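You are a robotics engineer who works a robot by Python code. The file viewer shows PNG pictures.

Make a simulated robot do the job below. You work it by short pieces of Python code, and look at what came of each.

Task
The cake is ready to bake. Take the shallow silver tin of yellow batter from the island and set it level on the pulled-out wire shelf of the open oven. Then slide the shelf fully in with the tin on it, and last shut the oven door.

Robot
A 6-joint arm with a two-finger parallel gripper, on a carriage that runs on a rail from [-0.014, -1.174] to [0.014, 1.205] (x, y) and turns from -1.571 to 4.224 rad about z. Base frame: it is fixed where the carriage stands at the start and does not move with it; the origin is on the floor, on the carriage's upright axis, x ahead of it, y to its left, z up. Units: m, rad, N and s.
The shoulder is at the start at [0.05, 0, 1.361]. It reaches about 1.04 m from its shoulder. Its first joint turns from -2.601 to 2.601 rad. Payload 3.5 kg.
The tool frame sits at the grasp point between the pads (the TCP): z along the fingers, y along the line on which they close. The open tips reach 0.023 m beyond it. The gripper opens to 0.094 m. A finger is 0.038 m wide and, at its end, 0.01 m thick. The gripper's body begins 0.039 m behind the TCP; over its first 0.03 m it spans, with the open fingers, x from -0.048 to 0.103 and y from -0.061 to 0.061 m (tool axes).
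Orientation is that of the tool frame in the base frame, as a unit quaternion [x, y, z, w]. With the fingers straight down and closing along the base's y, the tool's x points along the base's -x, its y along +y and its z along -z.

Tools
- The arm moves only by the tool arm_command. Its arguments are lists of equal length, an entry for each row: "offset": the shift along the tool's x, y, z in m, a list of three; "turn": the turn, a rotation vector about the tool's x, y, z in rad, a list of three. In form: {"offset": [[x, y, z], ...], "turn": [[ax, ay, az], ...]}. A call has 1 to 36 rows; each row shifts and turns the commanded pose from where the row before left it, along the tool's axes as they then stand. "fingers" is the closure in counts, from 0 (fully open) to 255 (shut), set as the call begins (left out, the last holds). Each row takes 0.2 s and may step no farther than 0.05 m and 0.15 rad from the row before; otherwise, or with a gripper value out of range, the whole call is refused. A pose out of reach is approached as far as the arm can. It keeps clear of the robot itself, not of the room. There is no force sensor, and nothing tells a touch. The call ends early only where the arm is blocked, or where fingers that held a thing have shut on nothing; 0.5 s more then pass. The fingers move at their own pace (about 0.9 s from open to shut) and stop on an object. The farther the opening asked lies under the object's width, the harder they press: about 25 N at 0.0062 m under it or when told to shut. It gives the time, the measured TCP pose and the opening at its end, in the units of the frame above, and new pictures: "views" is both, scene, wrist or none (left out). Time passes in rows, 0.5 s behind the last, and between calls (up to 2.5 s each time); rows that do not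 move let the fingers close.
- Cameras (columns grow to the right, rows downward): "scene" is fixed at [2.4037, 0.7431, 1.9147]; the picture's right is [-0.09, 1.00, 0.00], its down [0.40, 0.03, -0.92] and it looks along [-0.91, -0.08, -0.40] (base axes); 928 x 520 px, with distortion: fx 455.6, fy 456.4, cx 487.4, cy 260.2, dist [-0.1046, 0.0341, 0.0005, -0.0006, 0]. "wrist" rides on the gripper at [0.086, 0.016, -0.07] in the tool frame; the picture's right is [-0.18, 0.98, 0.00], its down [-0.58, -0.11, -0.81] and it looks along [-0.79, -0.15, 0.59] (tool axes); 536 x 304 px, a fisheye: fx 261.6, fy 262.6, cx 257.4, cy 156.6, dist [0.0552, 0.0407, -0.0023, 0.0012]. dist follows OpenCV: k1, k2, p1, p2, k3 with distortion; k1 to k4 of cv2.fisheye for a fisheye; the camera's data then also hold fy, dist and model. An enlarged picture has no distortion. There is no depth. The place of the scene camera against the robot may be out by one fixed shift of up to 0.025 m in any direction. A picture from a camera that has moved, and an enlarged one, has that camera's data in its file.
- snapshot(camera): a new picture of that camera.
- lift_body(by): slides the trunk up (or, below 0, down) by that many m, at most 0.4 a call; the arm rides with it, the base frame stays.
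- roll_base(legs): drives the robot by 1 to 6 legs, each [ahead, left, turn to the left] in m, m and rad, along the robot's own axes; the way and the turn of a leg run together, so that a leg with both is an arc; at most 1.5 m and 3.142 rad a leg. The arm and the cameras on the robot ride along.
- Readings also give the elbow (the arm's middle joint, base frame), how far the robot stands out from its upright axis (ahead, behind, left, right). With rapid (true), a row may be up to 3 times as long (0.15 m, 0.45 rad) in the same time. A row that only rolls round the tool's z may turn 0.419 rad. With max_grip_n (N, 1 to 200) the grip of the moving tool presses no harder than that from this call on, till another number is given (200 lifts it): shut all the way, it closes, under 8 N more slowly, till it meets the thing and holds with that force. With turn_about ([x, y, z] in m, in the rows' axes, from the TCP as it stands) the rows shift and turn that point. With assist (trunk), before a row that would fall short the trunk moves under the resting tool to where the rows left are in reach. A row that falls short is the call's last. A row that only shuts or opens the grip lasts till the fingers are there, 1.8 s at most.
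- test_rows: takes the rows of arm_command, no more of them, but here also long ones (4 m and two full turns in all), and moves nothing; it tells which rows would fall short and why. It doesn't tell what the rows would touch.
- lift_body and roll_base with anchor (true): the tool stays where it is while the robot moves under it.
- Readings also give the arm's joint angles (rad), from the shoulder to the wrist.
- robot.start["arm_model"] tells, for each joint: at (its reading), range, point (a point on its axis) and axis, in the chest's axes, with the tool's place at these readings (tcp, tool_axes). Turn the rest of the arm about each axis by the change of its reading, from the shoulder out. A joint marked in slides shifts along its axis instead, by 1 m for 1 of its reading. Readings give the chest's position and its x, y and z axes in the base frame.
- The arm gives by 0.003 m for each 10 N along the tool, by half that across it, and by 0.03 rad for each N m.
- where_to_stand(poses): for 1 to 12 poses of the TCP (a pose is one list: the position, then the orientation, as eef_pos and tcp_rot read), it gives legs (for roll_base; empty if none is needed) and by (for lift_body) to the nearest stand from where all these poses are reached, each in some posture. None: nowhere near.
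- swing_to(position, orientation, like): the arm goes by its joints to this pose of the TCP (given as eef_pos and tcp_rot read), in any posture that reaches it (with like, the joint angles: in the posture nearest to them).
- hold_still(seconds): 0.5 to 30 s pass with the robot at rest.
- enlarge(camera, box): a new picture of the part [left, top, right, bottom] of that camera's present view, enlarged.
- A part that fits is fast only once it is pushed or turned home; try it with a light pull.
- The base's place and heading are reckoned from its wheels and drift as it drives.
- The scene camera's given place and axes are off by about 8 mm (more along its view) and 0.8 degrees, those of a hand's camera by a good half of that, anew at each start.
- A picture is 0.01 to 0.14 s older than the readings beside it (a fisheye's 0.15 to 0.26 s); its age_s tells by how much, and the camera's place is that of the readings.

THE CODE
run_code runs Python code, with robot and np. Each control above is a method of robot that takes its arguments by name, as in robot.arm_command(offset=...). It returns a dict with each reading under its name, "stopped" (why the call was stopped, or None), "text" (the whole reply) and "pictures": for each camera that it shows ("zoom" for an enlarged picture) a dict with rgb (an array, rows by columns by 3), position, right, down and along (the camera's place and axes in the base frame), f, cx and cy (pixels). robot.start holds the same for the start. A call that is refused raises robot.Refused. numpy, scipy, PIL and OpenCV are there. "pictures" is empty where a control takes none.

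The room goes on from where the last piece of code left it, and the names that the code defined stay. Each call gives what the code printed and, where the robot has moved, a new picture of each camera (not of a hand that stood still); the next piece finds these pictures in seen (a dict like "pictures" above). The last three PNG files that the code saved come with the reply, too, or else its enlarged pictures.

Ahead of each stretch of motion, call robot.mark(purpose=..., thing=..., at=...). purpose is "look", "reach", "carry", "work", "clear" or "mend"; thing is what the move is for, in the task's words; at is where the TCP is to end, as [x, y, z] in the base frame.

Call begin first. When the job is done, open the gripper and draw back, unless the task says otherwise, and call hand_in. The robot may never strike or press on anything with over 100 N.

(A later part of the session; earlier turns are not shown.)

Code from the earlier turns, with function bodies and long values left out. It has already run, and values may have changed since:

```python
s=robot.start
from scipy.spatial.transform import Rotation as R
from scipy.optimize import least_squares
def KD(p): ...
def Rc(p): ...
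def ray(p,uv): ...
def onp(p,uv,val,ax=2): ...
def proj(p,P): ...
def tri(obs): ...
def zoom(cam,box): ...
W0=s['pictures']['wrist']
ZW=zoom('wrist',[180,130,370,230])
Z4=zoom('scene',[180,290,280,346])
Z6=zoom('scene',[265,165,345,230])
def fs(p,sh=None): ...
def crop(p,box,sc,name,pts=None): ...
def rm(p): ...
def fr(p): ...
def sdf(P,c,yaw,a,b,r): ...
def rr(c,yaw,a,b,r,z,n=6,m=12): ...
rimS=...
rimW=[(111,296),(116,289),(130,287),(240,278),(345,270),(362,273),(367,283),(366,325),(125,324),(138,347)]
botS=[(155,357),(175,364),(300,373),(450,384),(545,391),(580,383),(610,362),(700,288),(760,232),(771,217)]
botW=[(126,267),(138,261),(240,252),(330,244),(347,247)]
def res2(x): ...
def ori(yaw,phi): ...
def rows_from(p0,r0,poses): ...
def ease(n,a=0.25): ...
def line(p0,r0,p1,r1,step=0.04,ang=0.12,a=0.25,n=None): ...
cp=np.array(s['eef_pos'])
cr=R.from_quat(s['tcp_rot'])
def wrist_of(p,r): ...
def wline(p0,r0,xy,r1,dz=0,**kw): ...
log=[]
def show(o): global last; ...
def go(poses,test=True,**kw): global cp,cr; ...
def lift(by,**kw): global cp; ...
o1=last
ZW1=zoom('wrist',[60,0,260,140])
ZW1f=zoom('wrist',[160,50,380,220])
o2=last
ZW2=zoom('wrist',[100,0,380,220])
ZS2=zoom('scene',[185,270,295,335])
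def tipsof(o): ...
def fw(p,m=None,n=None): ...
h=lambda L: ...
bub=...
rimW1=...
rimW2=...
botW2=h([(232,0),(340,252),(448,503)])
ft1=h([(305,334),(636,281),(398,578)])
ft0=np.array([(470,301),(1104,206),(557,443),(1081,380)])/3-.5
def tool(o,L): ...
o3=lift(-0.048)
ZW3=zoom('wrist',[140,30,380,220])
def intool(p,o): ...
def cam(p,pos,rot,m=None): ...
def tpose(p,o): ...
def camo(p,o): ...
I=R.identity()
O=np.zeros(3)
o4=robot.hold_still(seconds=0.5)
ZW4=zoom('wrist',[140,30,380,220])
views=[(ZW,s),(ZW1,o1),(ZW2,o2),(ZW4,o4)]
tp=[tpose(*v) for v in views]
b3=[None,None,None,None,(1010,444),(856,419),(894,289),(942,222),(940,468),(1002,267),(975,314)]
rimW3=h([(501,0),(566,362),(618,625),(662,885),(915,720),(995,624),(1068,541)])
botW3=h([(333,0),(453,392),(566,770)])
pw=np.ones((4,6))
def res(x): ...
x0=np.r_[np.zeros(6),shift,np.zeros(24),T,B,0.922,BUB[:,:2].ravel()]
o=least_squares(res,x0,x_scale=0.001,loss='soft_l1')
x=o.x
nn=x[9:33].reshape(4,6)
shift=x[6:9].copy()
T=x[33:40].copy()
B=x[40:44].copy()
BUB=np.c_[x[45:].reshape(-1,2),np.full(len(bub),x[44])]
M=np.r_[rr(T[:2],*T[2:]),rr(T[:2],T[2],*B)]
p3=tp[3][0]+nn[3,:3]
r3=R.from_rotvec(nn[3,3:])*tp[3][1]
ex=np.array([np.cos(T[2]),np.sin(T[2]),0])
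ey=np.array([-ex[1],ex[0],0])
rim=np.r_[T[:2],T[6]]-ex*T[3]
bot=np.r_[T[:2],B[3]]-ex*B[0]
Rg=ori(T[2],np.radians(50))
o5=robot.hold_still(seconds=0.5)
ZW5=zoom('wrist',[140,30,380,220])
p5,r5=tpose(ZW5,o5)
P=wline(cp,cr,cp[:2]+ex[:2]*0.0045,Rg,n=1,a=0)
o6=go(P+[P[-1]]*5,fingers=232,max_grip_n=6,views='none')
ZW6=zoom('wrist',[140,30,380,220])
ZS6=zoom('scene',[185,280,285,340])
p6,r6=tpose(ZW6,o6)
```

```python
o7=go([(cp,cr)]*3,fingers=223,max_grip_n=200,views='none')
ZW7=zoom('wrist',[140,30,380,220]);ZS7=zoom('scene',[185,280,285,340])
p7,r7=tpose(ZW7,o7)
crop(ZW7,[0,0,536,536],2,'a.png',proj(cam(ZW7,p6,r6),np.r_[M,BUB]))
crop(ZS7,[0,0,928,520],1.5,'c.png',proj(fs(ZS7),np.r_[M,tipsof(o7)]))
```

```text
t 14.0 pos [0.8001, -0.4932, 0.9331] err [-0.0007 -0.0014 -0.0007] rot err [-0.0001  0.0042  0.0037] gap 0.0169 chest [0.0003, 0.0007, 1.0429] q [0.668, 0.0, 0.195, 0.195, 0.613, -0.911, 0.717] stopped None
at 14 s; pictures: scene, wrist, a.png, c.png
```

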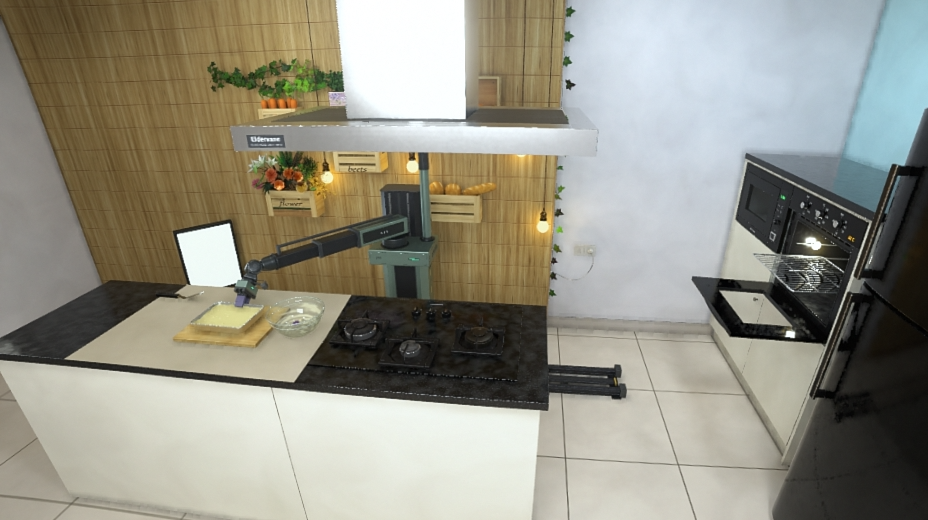

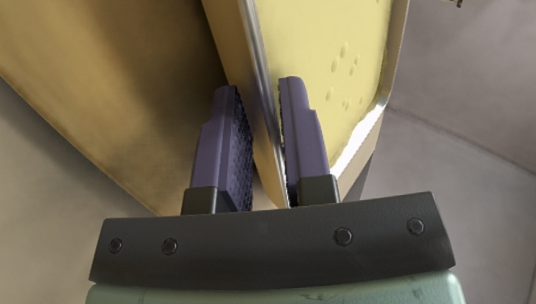

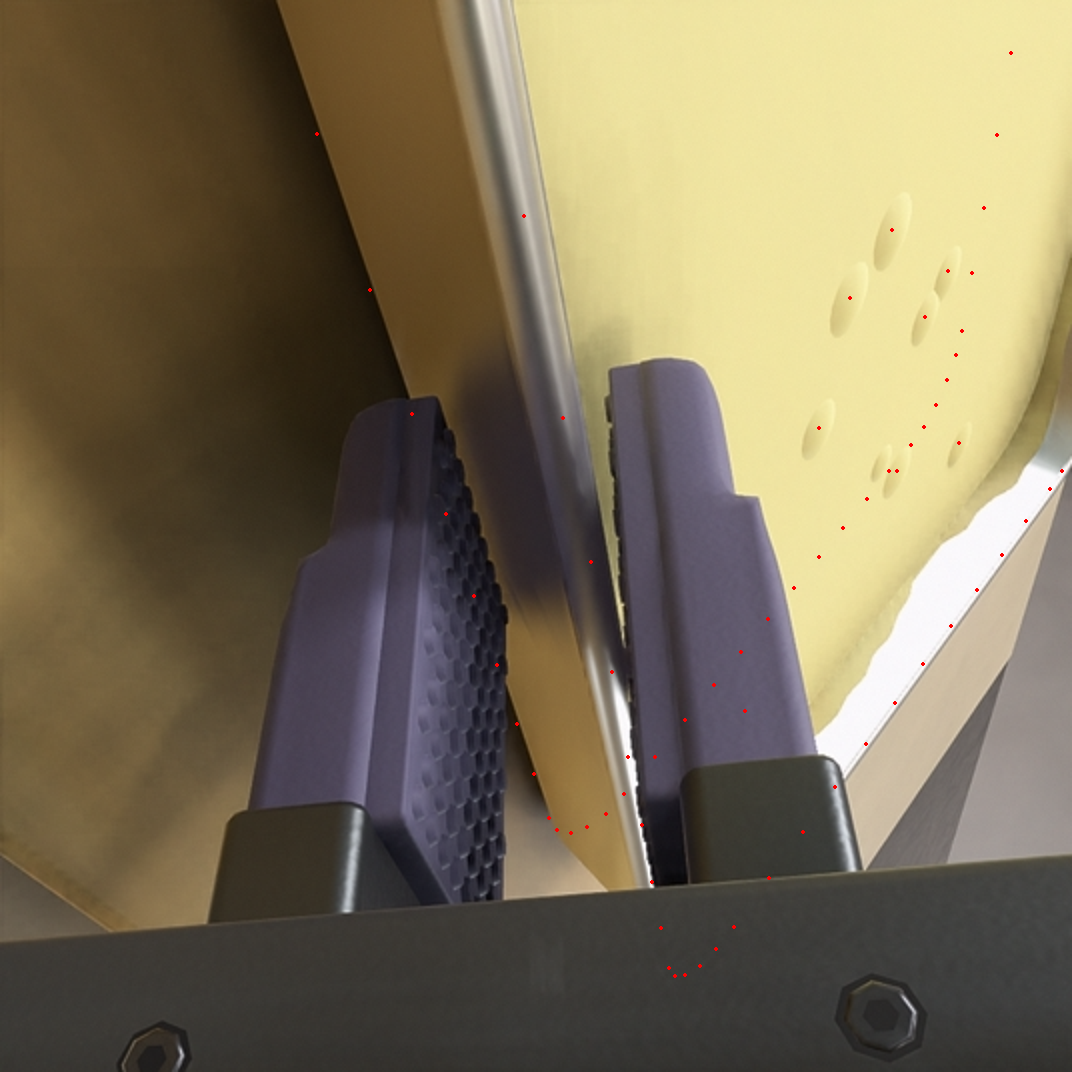

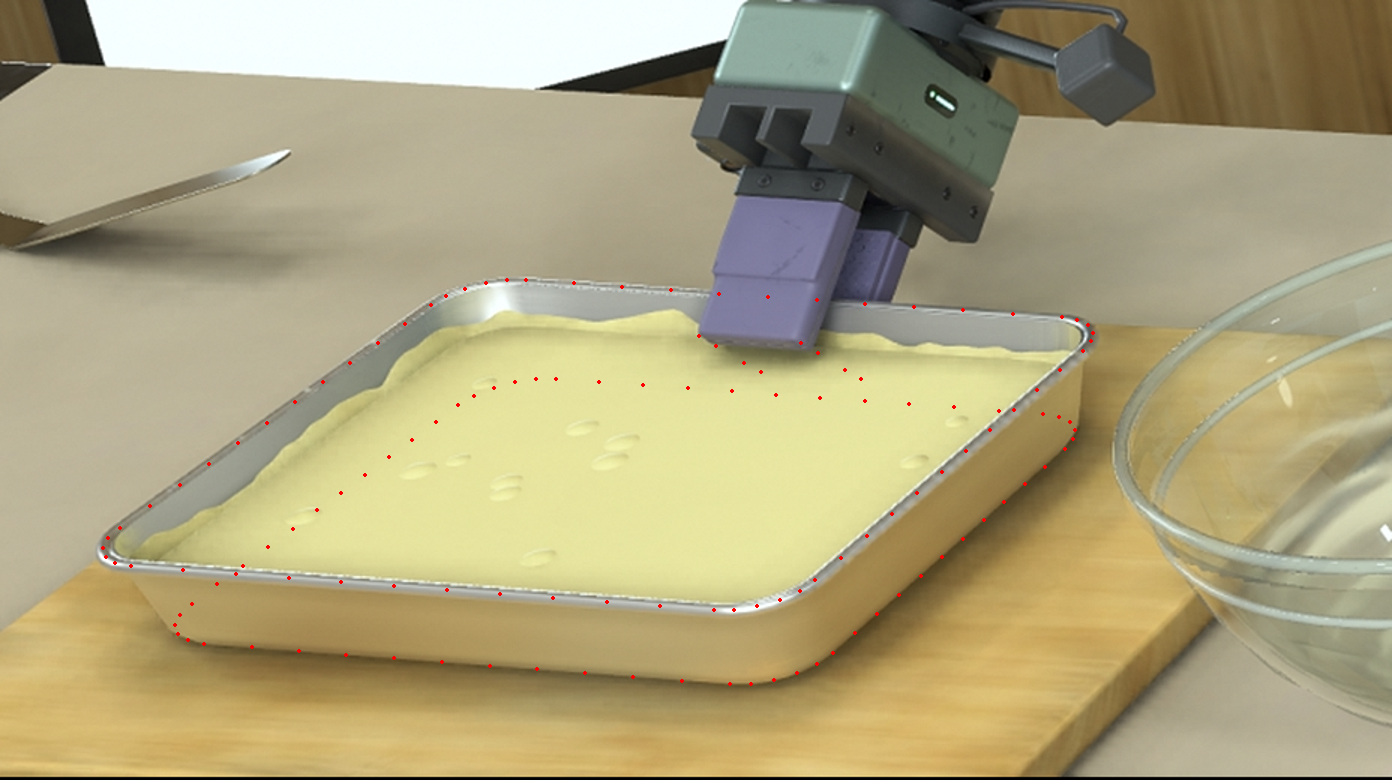

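```python
o8=go([(cp,cr)]*2,fingers=232,views='none')
if o8['finger_gap']>0.0158:
    robot.mark(purpose='carry',thing='silver tin of batter',at=[0.31,2.0,1.03])
    lift(0.015)
    o8=robot.hold_still(seconds=0.5);show(o8)
ZW8=zoom('wrist',[140,30,380,220]);ZS8=zoom('scene',[185,280,285,340])
crop(ZW8,[0,0,536,536],2,'a.png',proj(cam(ZW8,p6,r6),np.r_[M,BUB]))
crop(ZS8,[0,0,928,520],1.5,'c.png',proj(fs(ZS8),np.r_[M+np.array(o8['eef_pos'])-o7['eef_pos'],tipsof(o8)]))
```

```text
t 14.6 pos [0.8, -0.4932, 0.9331] err [-0.0008 -0.0014 -0.0007] rot err [-0.0001  0.0042  0.0037] gap 0.0169 chest [0.0003, 0.0007, 1.0428] q [0.668, 0.0, 0.195, 0.195, 0.613, -0.911, 0.717] stopped None
t 15.6 pos [0.8018, -0.4933, 0.9446] err [ 0.001  -0.0015 -0.0042] rot err [-0.0026  0.0068  0.0024] gap 0.0098 chest [-0.0005, -0.0003, 1.0566] q [0.668, 0.0, 0.195, 0.195, 0.609, -0.911, 0.719] stopped the held thing left the tool; the commanded pose is now the measured one
t 16.1 pos [0.8017, -0.4934, 0.9447] err [ 0.0009 -0.0016 -0.0041] rot err [-0.0021  0.0036  0.0012] gap 0.0098 chest [-0.0004, -0.0003, 1.0567] q [0.668, 0.0, 0.195, 0.195, 0.611, -0.911, 0.719] stopped None
at 16 s; pictures: scene, wrist, a.png, c.png
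```

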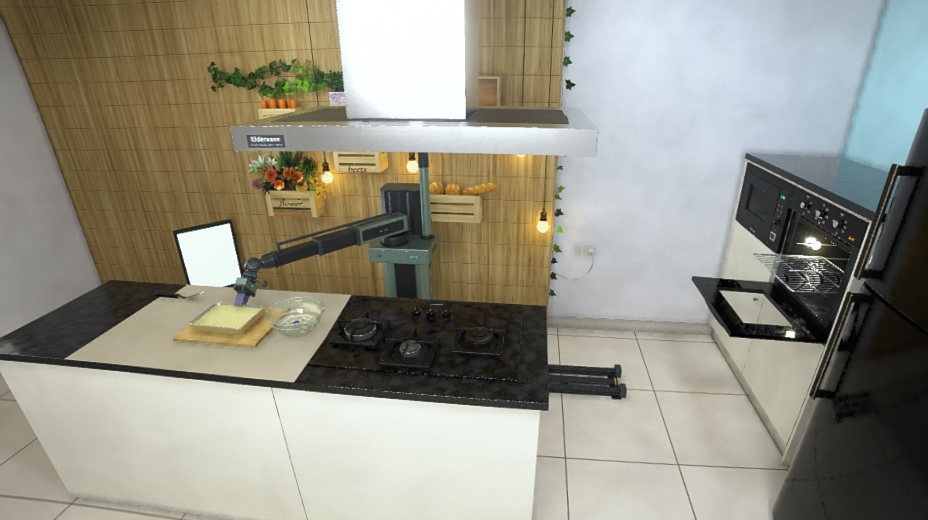

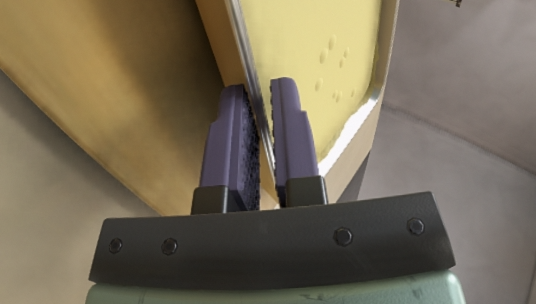

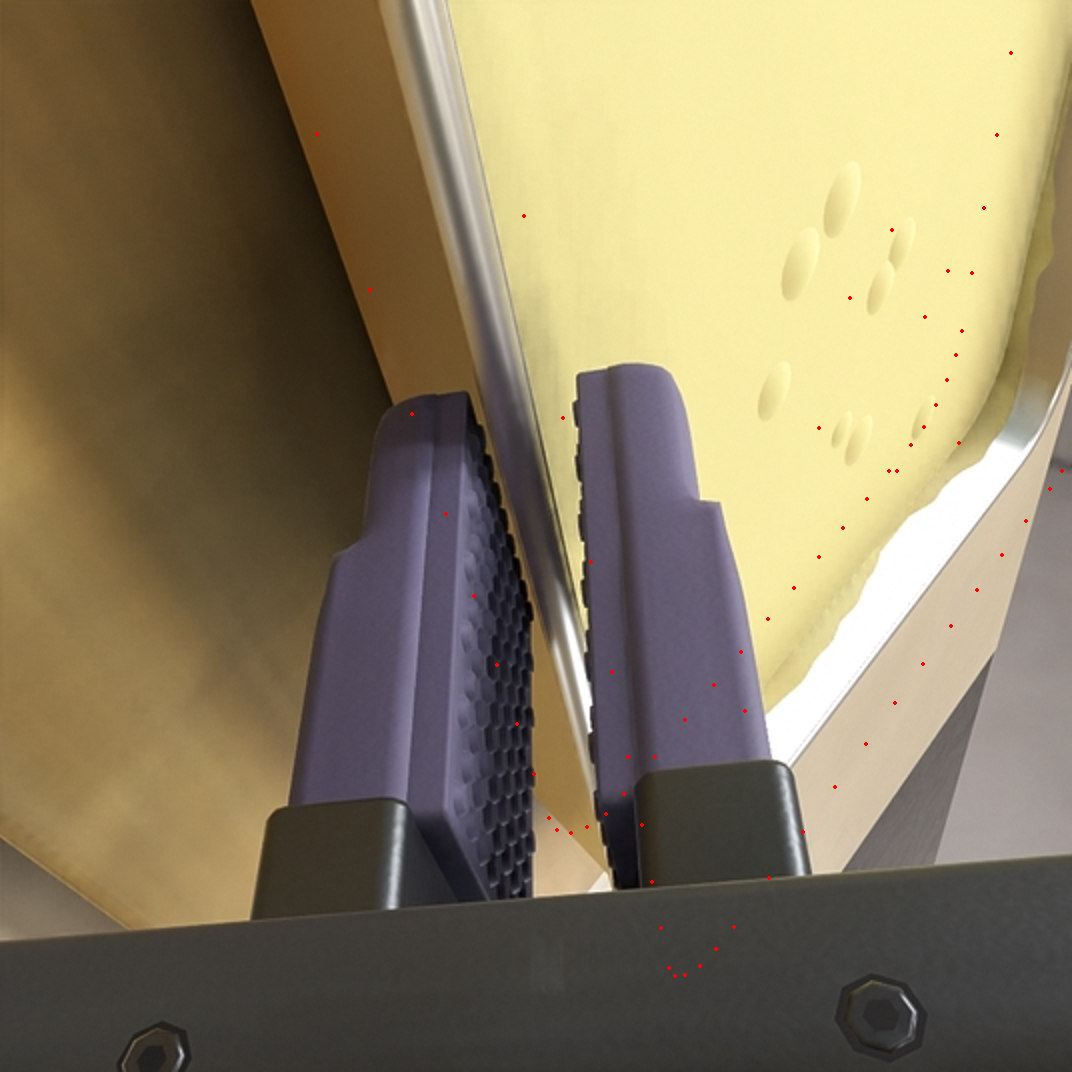

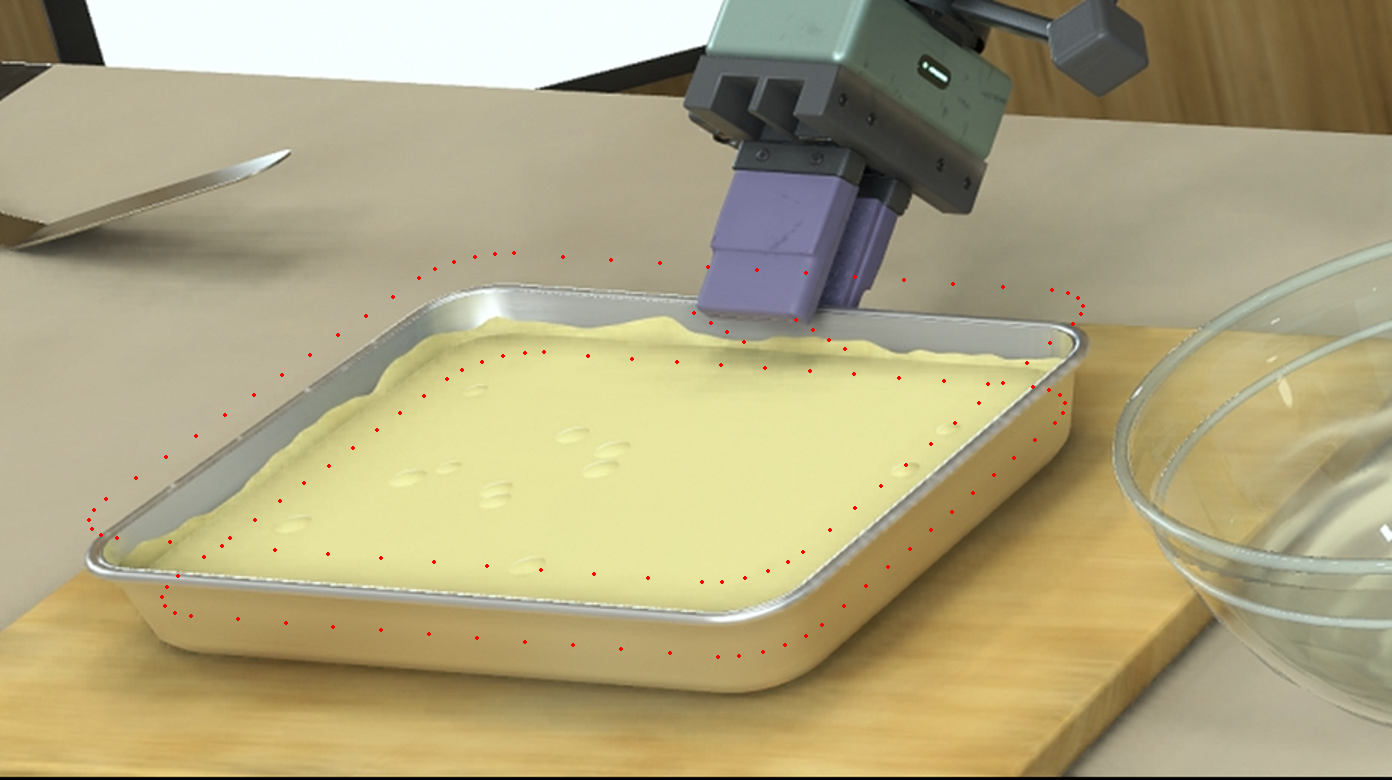

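```python
TR0=R.from_rotvec([0,0,T[2]]);TC0=np.r_[T[:2],T[6]]
BL=TR0.inv().apply(BUB-TC0);ML=TR0.inv().apply(M-TC0)
def tin_in_tool(p,bobs,rimo,boto,x0=None):
    c0=cam(p,O,I)
    def res(x):
        r=R.from_rotvec(x[3:]);q=dict(c0)
        for k_ in('right','down','along'): q[k_]=r.inv().apply(c0[k_])
        q['position']=r.inv().apply(c0['position']-x[:3]);e=[]
        for i,u in bobs.items(): e+=list((proj(q,BL[i])[0]-h(u))/.6)
        if len(rimo): e+=list(sdf(np.array([onp(q,u,0) for u in h(rimo)]),np.zeros(2),0,*T[3:6])/.0006)
        if len(boto): e+=list(sdf(np.array([onp(q,u,B[3]-T[6]) for u in h(boto)]),np.zeros(2),0,*B[:3])/.0004)
        return np.array(e)
    if x0 is None: x0=np.r_[r6.inv().apply(TC0-p6),(r6.inv()*TR0).as_rotvec()]
    o=least_squares(res,x0,x_scale=.001);r=R.from_rotvec(o.x[3:])
    up=r.apply([0,0,1])
    print('rms %.2f'%o.fun.std(),'rim in tool',o.x[:3]+r.apply([-T[3],0,0]),'bottom',o.x[:3]+r.apply([-B[0],0,B[3]-T[6]]),'phi for level %.1f'%np.degrees(np.arctan2(up[1],-up[2])),'roll %.1f'%np.degrees(np.arcsin(up[0])))
    return o.x[:3],r
t7=tin_in_tool(ZW7,{4:(959,445),5:(819,429),6:(849,299),7:(893,231),8:(897,472),9:(948,272),10:(925,318)},[(476,0),(551,362),(910,688),(990,578),(1068,472)],[(277,0),(408,394),(545,780)])
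t8=tin_in_tool(ZW8,{4:(923,418),5:(774,391),6:(800,264),7:(842,199),8:(859,440),9:(902,243),10:(880,287)},[(413,0),(500,362),(573,680),(850,692),(930,585),(1010,478)],[(250,0),(322,203),(393,404)])
p8,r8=tpose(ZW8,o8)
for (t,r),p_,r_ in[(t7,p7,r7),(t8,p8,r8)]: print(p_,p_+r_.apply(t),(r_*r).as_rotvec())
print(log[-2]['text'])
for a,b in[((582,428),(572,436)),((538,557),(527,566)),((914,461),(905,469)),((418,471),(408,478))]:
    print(onp(fs(ZS8),np.array(b)/1.5,0.922)-onp(fs(ZS7),np.array(a)/1.5,0.922))
Zq=zoom('wrist',[220,70,300,170])
```

```text
rms 1.08 rim in tool [-0.0004  0.0051  0.0062] bottom [-0.0007 -0.0152  0.0352] phi for level 49.4 roll 0.5
rms 0.81 rim in tool [ 0.0012 -0.0001  0.0154] bottom [ 0.0008 -0.0206  0.0442] phi for level 49.8 roll 0.5
[ 0.8   -0.493  0.934] [ 0.9023 -0.4971  0.9343] [-0.0105 -0.0047 -0.0361]
[ 0.8013 -0.4937  0.9449] [ 0.9072 -0.4968  0.9345] [-0.0108  0.0031 -0.0413]
time_s: 15.6
eef_pos: [0.8018, -0.4933, 0.9446]
tcp_rot: [0.651, 0.632, 0.291, 0.302]
finger_gap: 0.0098
joint angles: [0.668, 0.0, 0.195, 0.195, 0.609, -0.911, 0.719]
elbow: [0.5906, -0.426, 1.0549]
trunk travel left (down, up): [-0.581, 0.389]
robot x, y, heading: [0.0008, 0.0007, 0.008]
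stands out: [0.829, 0.287, 1.417, 1.386]
chest position: [-0.0005, -0.0003, 1.0566]
chest axes: [[1.0, 0.0001, 0.0001], [-0.0001, 1.0, 0.0], [-0.0001, 0.0, 1.0]]
stopped: the held thing left the tool; the commanded pose is now the measured one
[ 0.0053 -0.      0.    ]
[ 0.0055 -0.0001  0.    ]
[ 0.0052 -0.      0.    ]
[ 0.0045 -0.0004 -0.    ]
at 16 s; pictures: 099_zoom.png
```

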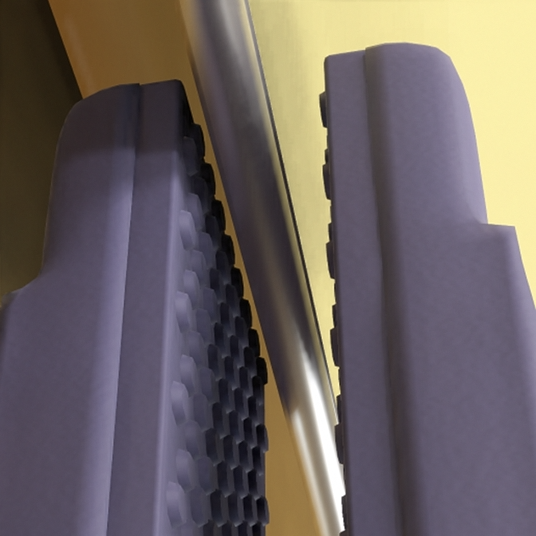

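```python
c0=cam(ZW,tp[0][0]+nn[0,:3],R.from_rotvec(nn[0,3:])*tp[0][1])
crop(ZW,[380,150,480,230],10,'a.png')
Zb=zoom('scene',[235,325,275,355]);crop(Zb,[200,100,728,480],2,'b.png')
Zw=zoom('scene',[225,245,295,305]);
w=wrist_of(p8,r8)
crop(Zw,[100,0,828,520],2,'c.png',proj(fs(Zw),[w,w+[0,0,.05],w-[0,0,.05]]))
for u in[(39,232),(454,185),(250,208)]:print(onp(c0,u,0.8995))
for u in[(44,217),(446,171),(250,194)]:print(onp(c0,u,0.7505,0))
```

```text
[ 0.7495 -0.6641  0.8995]
[ 0.7484 -0.2941  0.8995]
[ 0.7487 -0.4676  0.8995]
[ 0.7505 -0.6623  0.8821]
[ 0.7505 -0.2971  0.8822]
[ 0.7505 -0.4673  0.8828]
at 16 s; pictures: a.png, b.png, c.png
```

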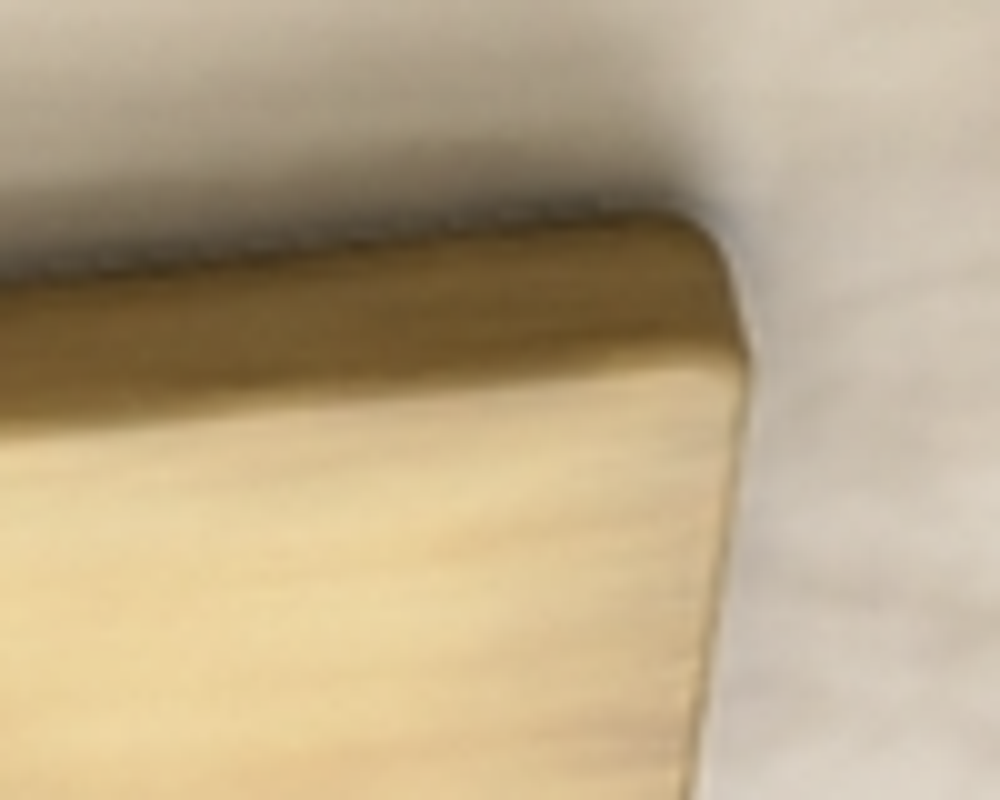

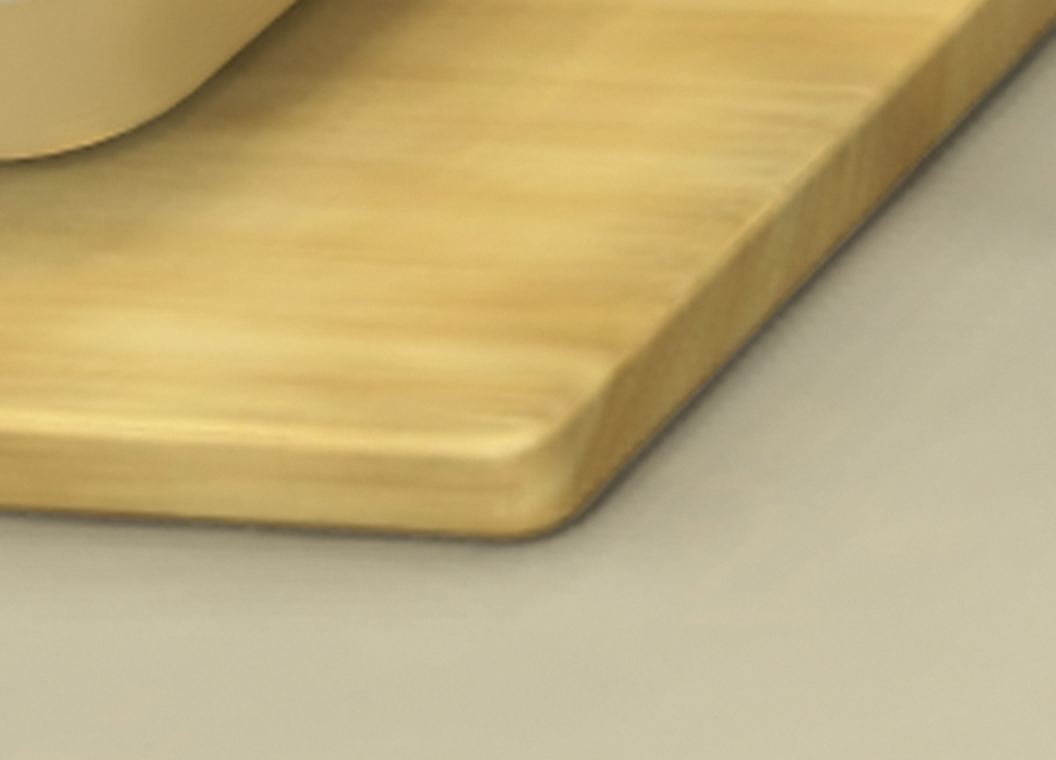

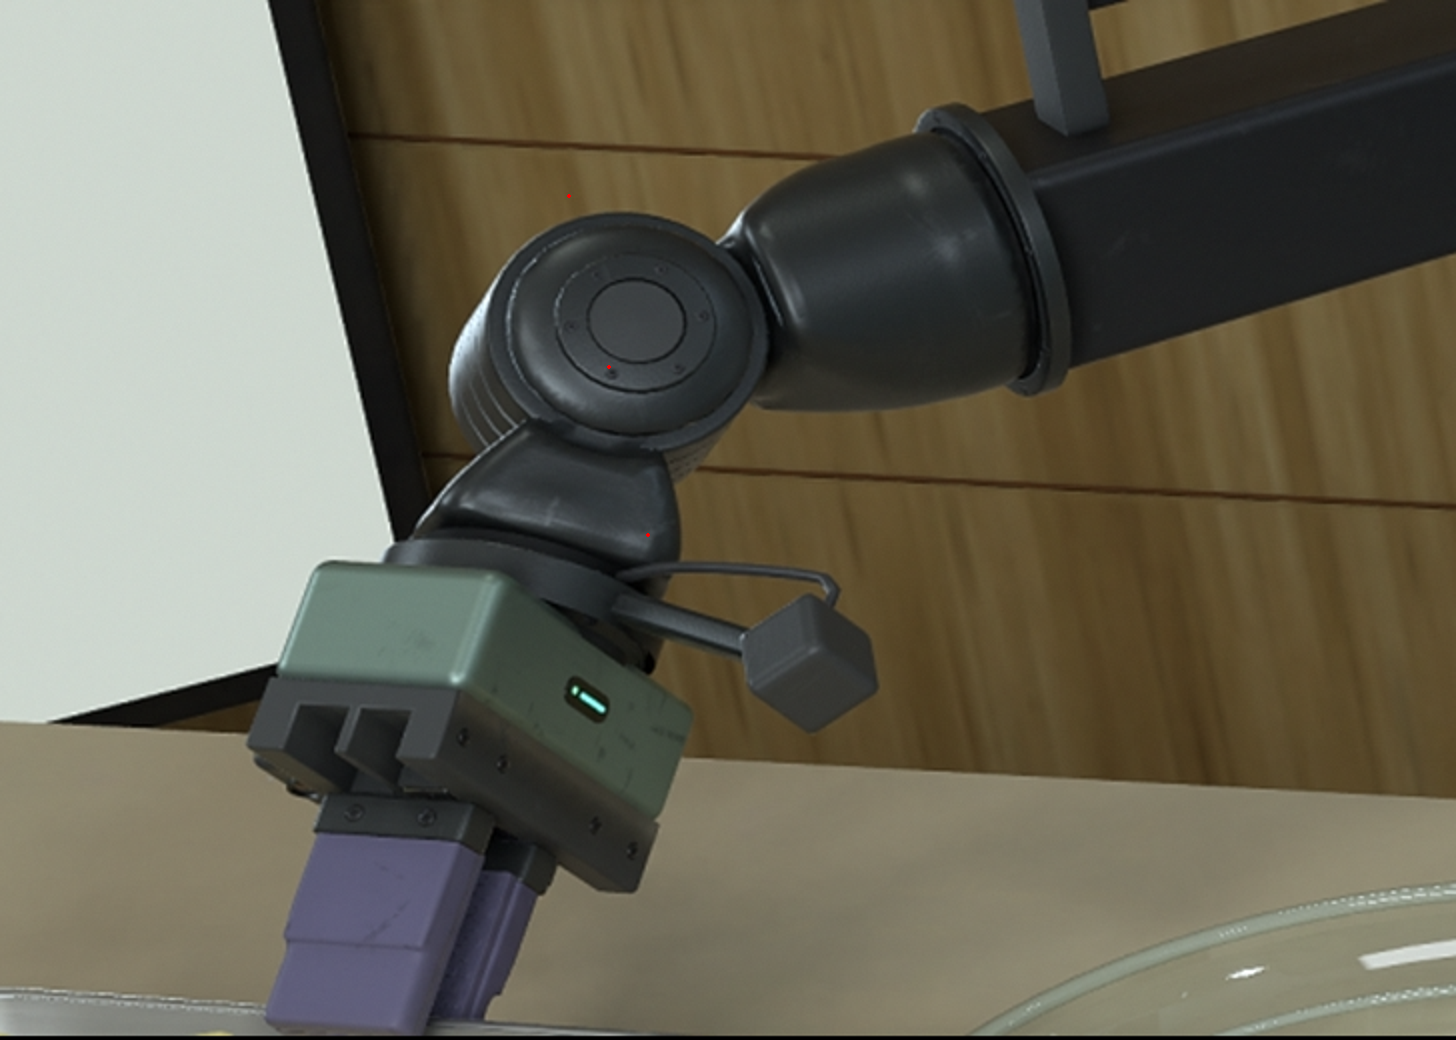

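```python
def sync(o):
    global cp,cr
    cp=np.array(o['eef_pos']);cr=R.from_quat(o['tcp_rot'])
sync(log[-2])
print(wrist_of(cp,cr))
Rh=ori(-0.035,np.radians(46.5))
dz=1.0562-wrist_of(cp,cr)[2]
P=wline(cp,cr,[0.8035,-0.4932],Rh,n=2,a=0,dz=dz*0.5)
P+=wline(*P[-1],[0.8035-0.1115,-0.4915],ori(-0.015,np.radians(46.5)),n=11,a=.25)
robot.mark(purpose='mend',thing='silver tin of batter',at=P[-1][0].tolist())
o9=go(P,fingers=212,views='none')
if o9:
    o9=robot.hold_still(seconds=0.5);show(o9)
    ZW9=zoom('wrist',[140,30,380,220]);ZS9=zoom('scene',[170,265,310,350])
    crop(ZW9,[0,0,536,536],2,'a.png')
    crop(ZS9,[0,0,928,520],1.5,'c.png',proj(fs(ZS9),np.r_[M+[-0.106,0,0],[[.749,-.664,.8995],[.749,-.294,.8995],[1.047,-.664,.8995],[1.047,-.294,.8995]]]))
```

```text
[ 0.6718 -0.489   1.0552]
t 19.1 pos [0.6923, -0.4899, 0.9393] err [0.0003 0.0016 0.0011] rot err [ 0.0031 -0.007   0.0041] gap 0.0172 chest [-0.0005, 0.0001, 1.0564] q [0.759, 0.0, 0.155, 0.155, 0.628, -1.009, 0.639] stopped None
t 19.6 pos [0.6923, -0.4899, 0.9393] err [0.0003 0.0016 0.0011] rot err [ 0.0031 -0.007   0.0041] gap 0.0172 chest [-0.0005, 0.0001, 1.0563] q [0.759, 0.0, 0.155, 0.155, 0.628, -1.011, 0.637] stopped None
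at 20 s; pictures: scene, wrist, a.png, c.png
```

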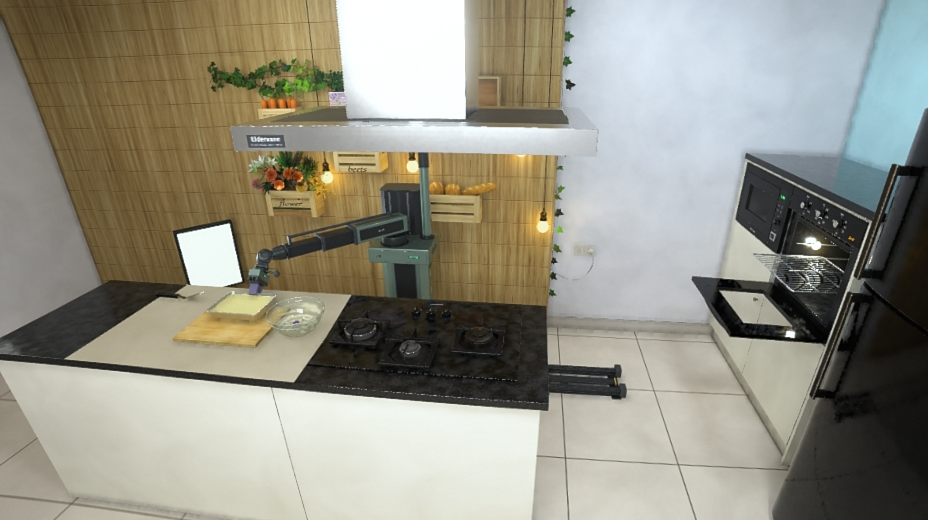

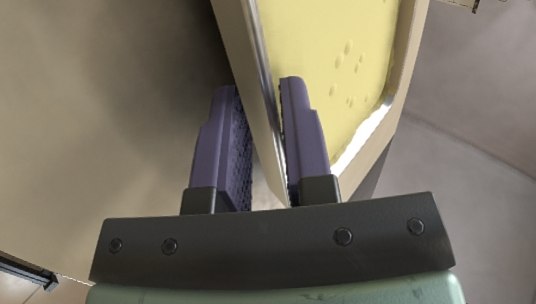

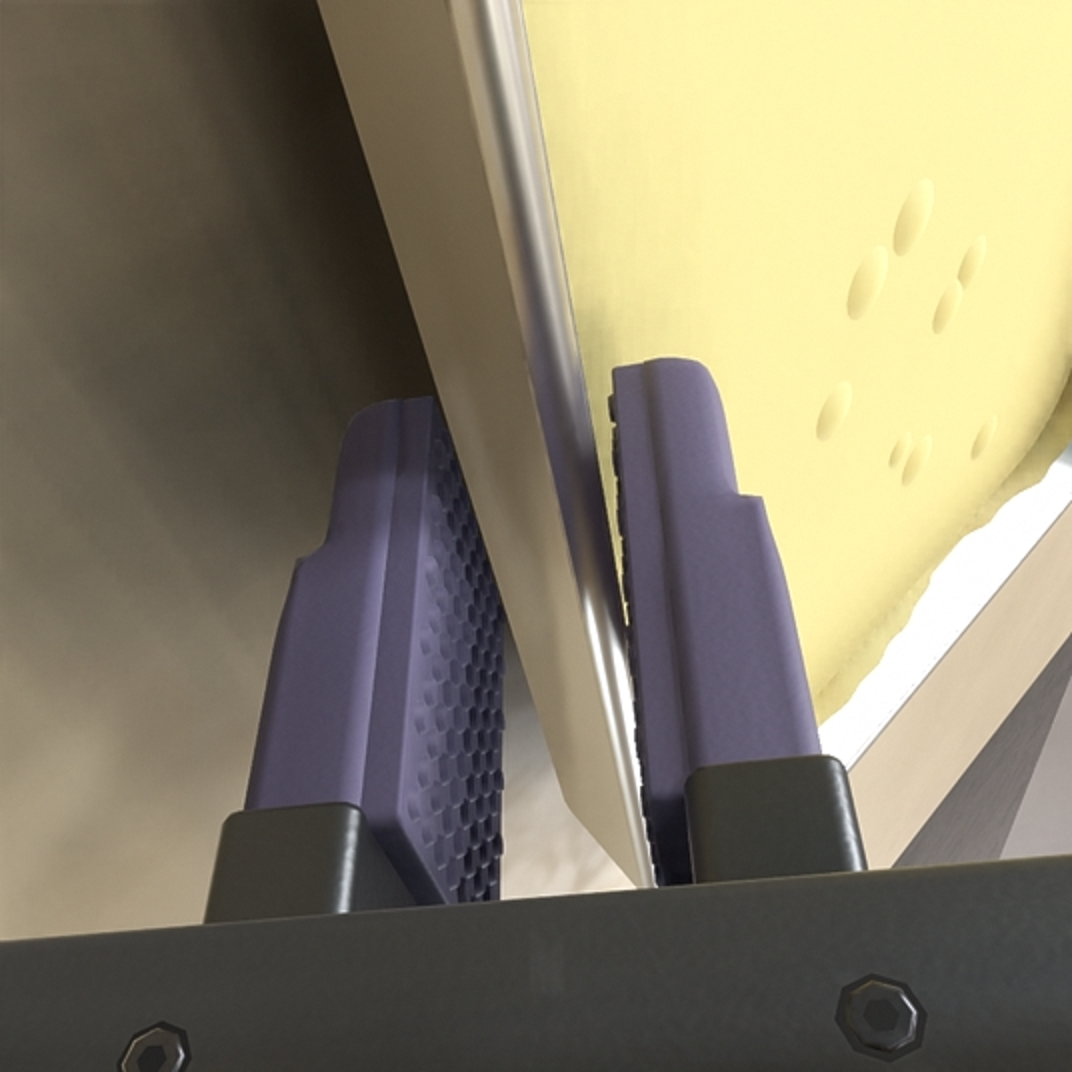

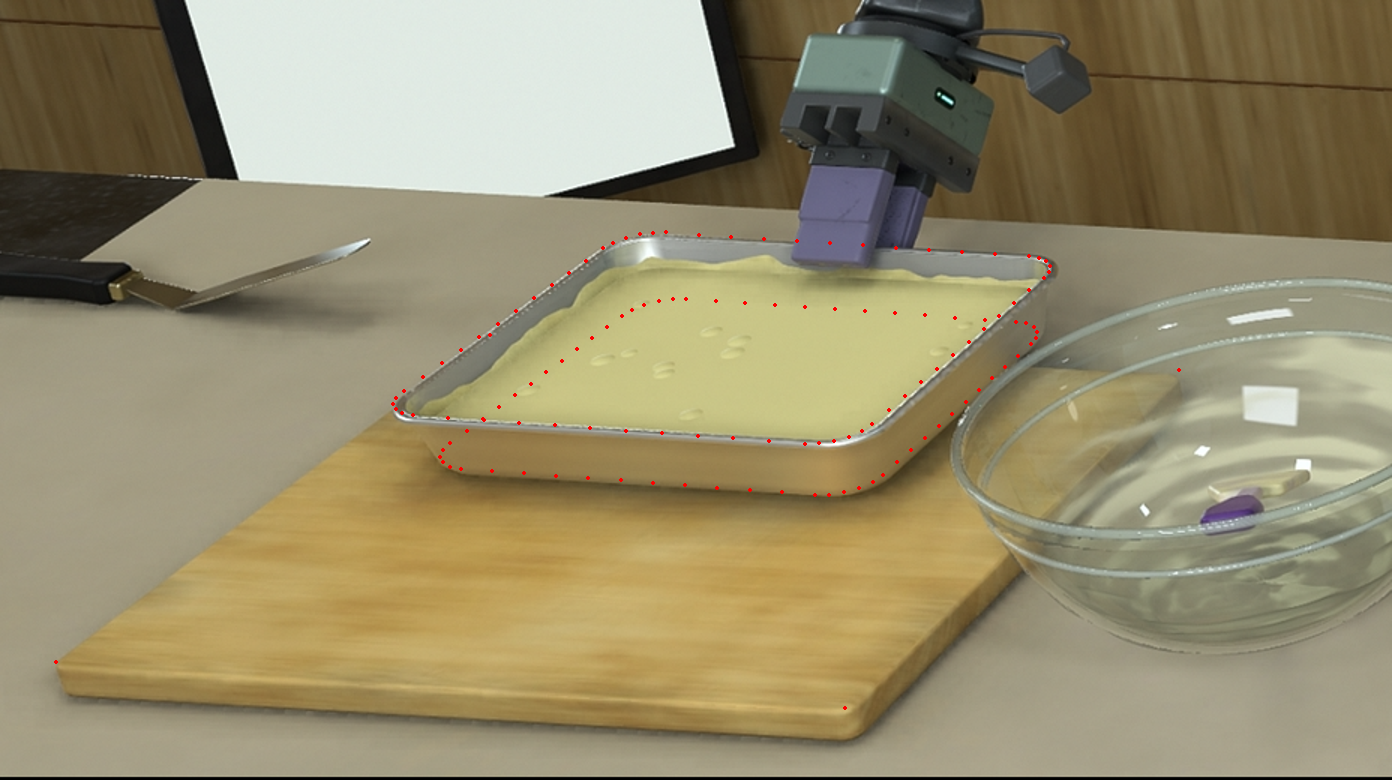

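```python
t9=tin_in_tool(ZW9,{4:(984,437),5:(834,411),6:(867,283),7:(913,216),8:(917,460),9:(972,260),10:(947,307)},[(487,0),(557,362),(915,680),(990,583),(1068,484)],[(317,0),(440,397),(560,785)])
p9,r9=tpose(ZW9,o9);tc=p9+r9.apply(t9[0]);trv=(r9*t9[1]).as_rotvec();print(tc,trv)
yaw=trv[2]+0.003;ex=np.array([np.cos(yaw),np.sin(yaw),0]);rim=tc-ex*T[3];print('rim',rim)
Rf=ori(yaw,np.radians(86))
P=[(cp,cr)]*3+wline(cp,cr,(rim-ex*0.033)[:2]+[0,.001],Rf,ang=0.125)
robot.mark(purpose='reach',thing='silver tin of batter',at=[0.725,float(rim[1]),0.933])
o=go(P,fingers=66,views='none')
if o and not o['stopped']:
    lift(0.9465-1.0563)
    o10=robot.hold_still(seconds=0.5);show(o10)
    ZW10=zoom('wrist',[110,30,400,220]);ZS10=zoom('scene',[205,270,305,335])
    crop(ZW10,[0,0,536,536],2,'a.png')
    crop(ZS10,[0,0,928,520],1.5,'c.png',proj(fs(ZS10),tipsof(o10)))
```

```text
rms 1.61 rim in tool [-0.001   0.0062  0.0098] bottom [-0.0007 -0.0131  0.0395] phi for level 47.4 roll -0.4
[ 0.7979 -0.4919  0.936 ] [ 0.01    0.011  -0.0064]
rim [ 0.7036 -0.4916  0.936 ]
t 23.1 pos [0.6687, -0.4914, 1.0434] err [-0.0019 -0.0009 -0.0004] rot err [ 0.0048  0.0052 -0.0018] gap 0.0697 chest [-0.0004, -0.0002, 1.0563] q [0.831, 0.0, 0.131, 0.131, 1.47, -0.829, 0.072] stopped None
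t 24.9 pos [0.6691, -0.4904, 0.9337] err [-0.0015  0.0001 -0.0003] rot err [ 0.0048  0.0032 -0.0038] gap 0.0697 chest [-0.0007, -0.0005, 0.9474] q [0.831, 0.0, 0.131, 0.131, 1.471, -0.829, 0.072] stopped None
t 25.4 pos [0.6691, -0.4904, 0.9337] err [-0.0015  0.0001 -0.0003] rot err [ 0.0048  0.0032 -0.0038] gap 0.0697 chest [-0.0007, -0.0005, 0.9474] q [0.831, 0.0, 0.131, 0.131, 1.47, -0.829, 0.072] stopped None
at 25 s; pictures: scene, wrist, a.png, c.png
```

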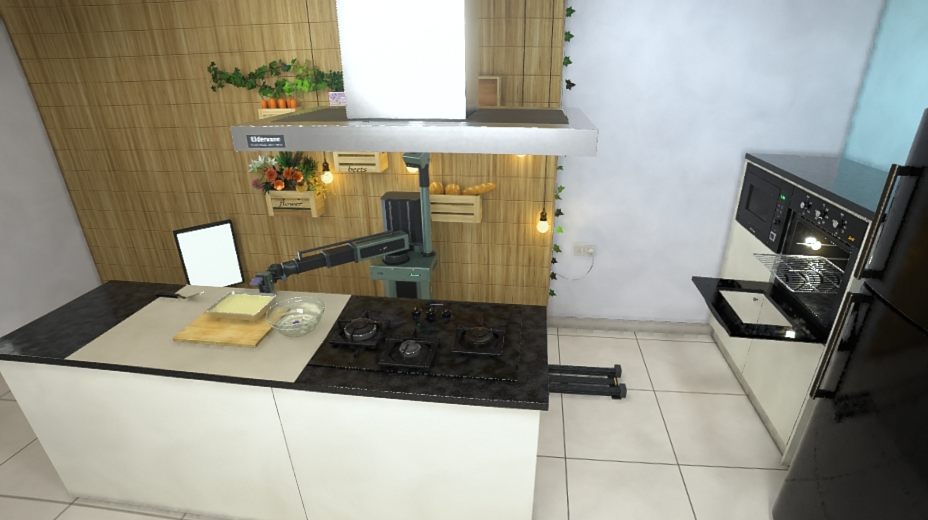

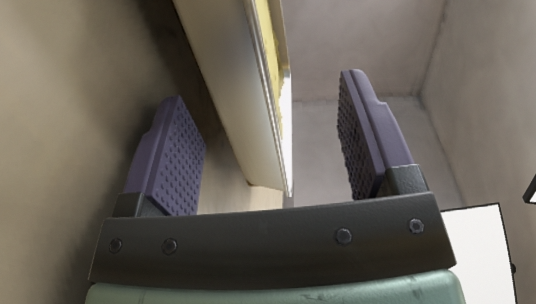

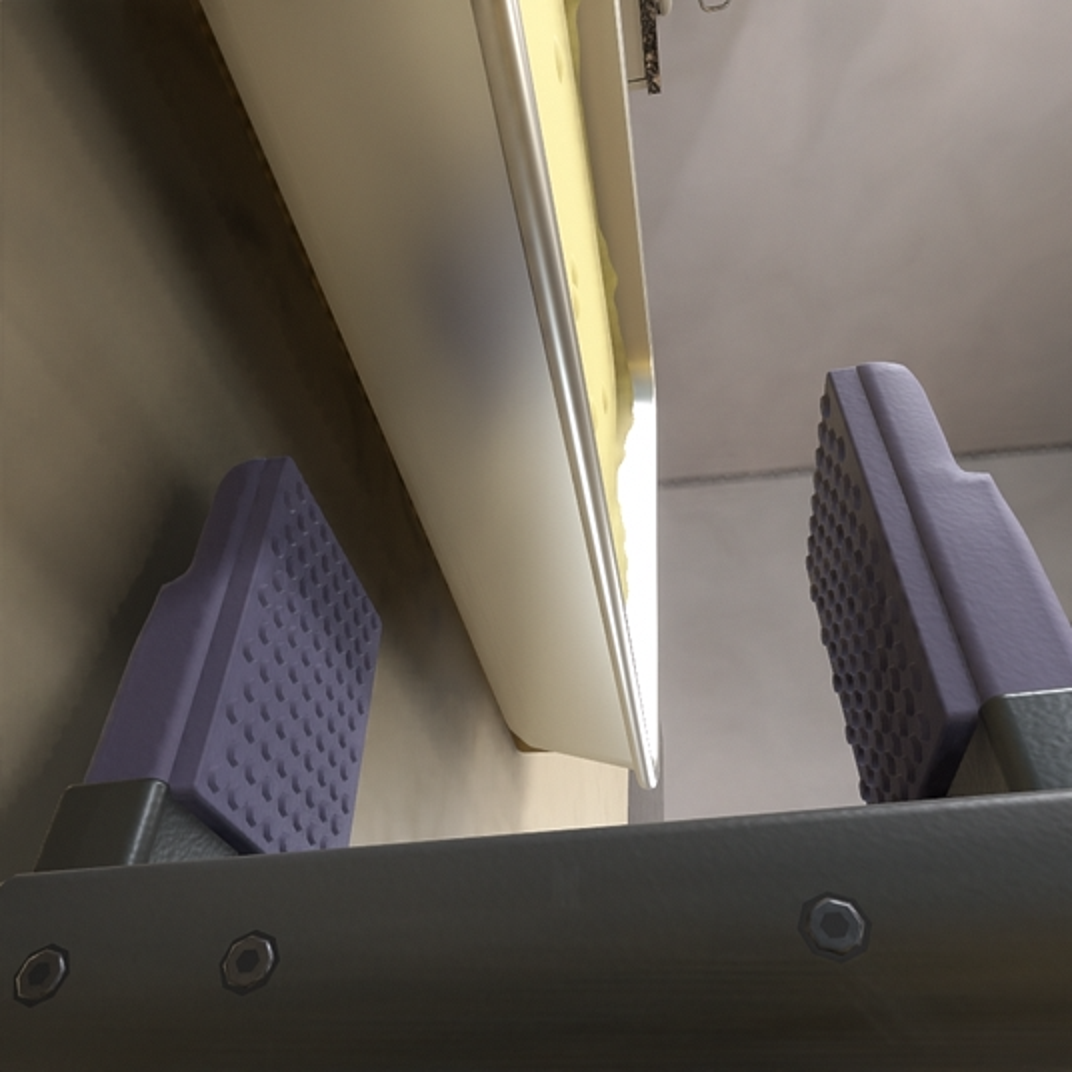

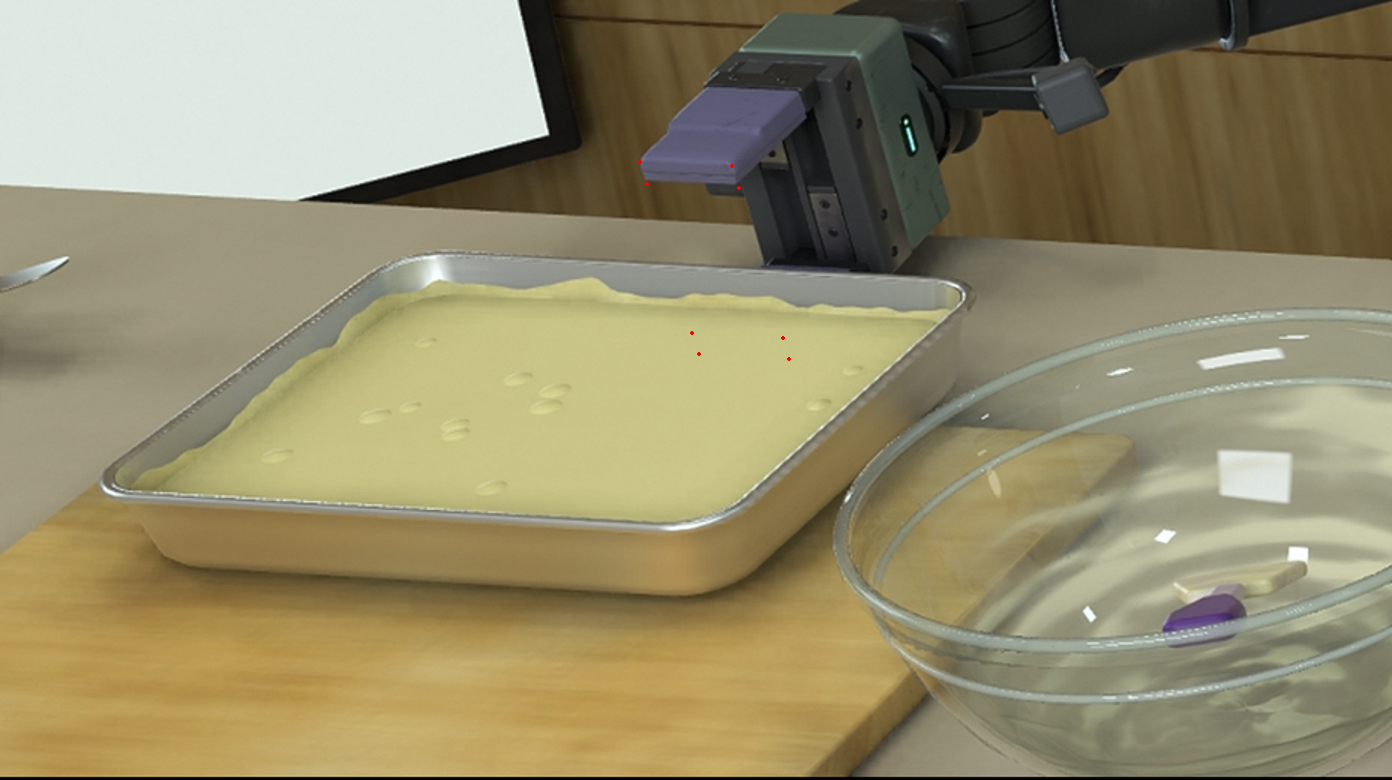

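```python
p10,r10=tpose(ZW10,o10)
def fit_tin(obs,x0,free=(0,1,2,5),prior=None):
    # obs: (camera, kind, pixels); pose = centre, rotvec
    x0=np.array(x0,float);free=list(free)
    def res(v):
        x=x0.copy();x[free]=v;r=R.from_rotvec([x[3],x[4],0])*R.from_rotvec([0,0,x[5]]);e=[]
        for c0,kind,L in obs:
            q=dict(c0)
            for k_ in('right','down','along'): q[k_]=r.inv().apply(c0[k_])
            q['position']=r.inv().apply(c0['position']-x[:3])
            if kind=='bub':
                for i,u in L.items(): e+=list(proj(q,BL[i])[0]-np.array(u))
            else:
                C=rr(np.zeros(2),0,*T[3:6],0,n=10,m=30) if kind=='rim' else rr(np.zeros(2),0,*B[:3],B[3]-T[6],n=10,m=30)
                ok=(C-q['position'])@q['along']>0.01;U=proj(q,C);a=U;b=np.roll(U,-1,0);ok=ok&np.roll(ok,-1);a=a[ok];b=b[ok]
                for u in L:
                    t=np.clip(((u-a)*(b-a)).sum(1)/((b-a)**2).sum(1),0,1);d=u-(a+t[:,None]*(b-a));j=np.linalg.norm(d,axis=1).argmin();n=(b-a)[j];e.append((d[j][0]*n[1]-d[j][1]*n[0])/np.linalg.norm(n))
        if prior is not None: e+=list((v-x0[free])/np.array(prior))
        return np.array(e)
    o=least_squares(res,x0[free],x_scale=.001);x=x0.copy();x[free]=o.x;print('rms %.2f'%o.fun.std(),x);return x
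c=cam(ZW10,p10,r10)
x=fit_tin([(c,'rim',h([(496,0),(567,370),(628,690),(649,781),(657,600),(651,370),(635,180),(617,5)])),(c,'bot',h([(199,0),(357,370),(505,717)]))],np.r_[tc,0,0,yaw])
sb={0:(426,343),1:(853,370),2:(819,405),3:(491,487),4:(277,456),5:(517,379),6:(555,391),7:(546,407),8:(375,416)}
xs=fit_tin([(fs(ZS10),'bub',{k:np.array(v)/1.5-.5 for k,v in sb.items()})],np.r_[tc[:2],T[6],0,0,yaw],free=(0,1,5))
print(p10,'lower pad tip, back, step, knuckle, body',p10+r10.apply([[0,-.0348,.023],[0,-.0448,.023],[0,-.0478,.006],[0,-.0488,-.022],[0,-.048,-.039]]))
```

```text
rms 1.08 [ 0.796  -0.5052  0.935   0.      0.     -0.0139]
rms 0.46 [ 0.7971 -0.4923  0.9356  0.      0.     -0.0129]
[ 0.668  -0.4903  0.9341] lower pad tip, back, step, knuckle, body [[ 0.6884 -0.4903  0.8977]
 [ 0.6876 -0.4902  0.8877]
 [ 0.6704 -0.4901  0.886 ]
 [ 0.6424 -0.49    0.8871]
 [ 0.6255 -0.4899  0.8891]]
at 25 s; pictures: none, as the robot has not moved
```

```python
print('pad rear',onp(cam(ZW1f,O,I),h((245,800)),0.0187,0))
yaw=-0.012
Rf=ori(yaw,np.radians(85.5))
P=wline(cp,cr,cp[:2]+[0.006,0],Rf,n=1,a=0)
P+=wline(*P[-1],[0.7255,-0.4911],Rf,n=5,a=.3)
o11=go(P,views='none')
o11=robot.hold_still(seconds=0.5)
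ZW11=zoom('wrist',[110,30,400,220]);ZS11=zoom('scene',[205,270,305,335])
Mx=lambda x:(R.from_rotvec([x[3],x[4],0])*R.from_rotvec([0,0,x[5]])).apply(np.r_[ML,BL])+x[:3]
crop(ZW11,[0,0,536,536],2,'a.png',proj(camo(ZW11,o11),Mx(xs)))
crop(ZS11,[0,0,928,520],1.5,'c.png',proj(fs(ZS11),np.r_[Mx(xs),tipsof(o11)]))
```

```text
pad rear [ 0.0187 -0.0157 -0.0281]
t 27.0 pos [0.7226, -0.4927, 0.9319] err [-0.0029 -0.0016 -0.0006] rot err [ 0.0015  0.0075 -0.0021] gap 0.0704 chest [-0.0006, -0.0006, 0.9473] q [0.775, 0.0, 0.15, 0.15, 1.449, -0.766, 0.089] stopped None
at 28 s; pictures: scene, wrist, a.png, c.png
```

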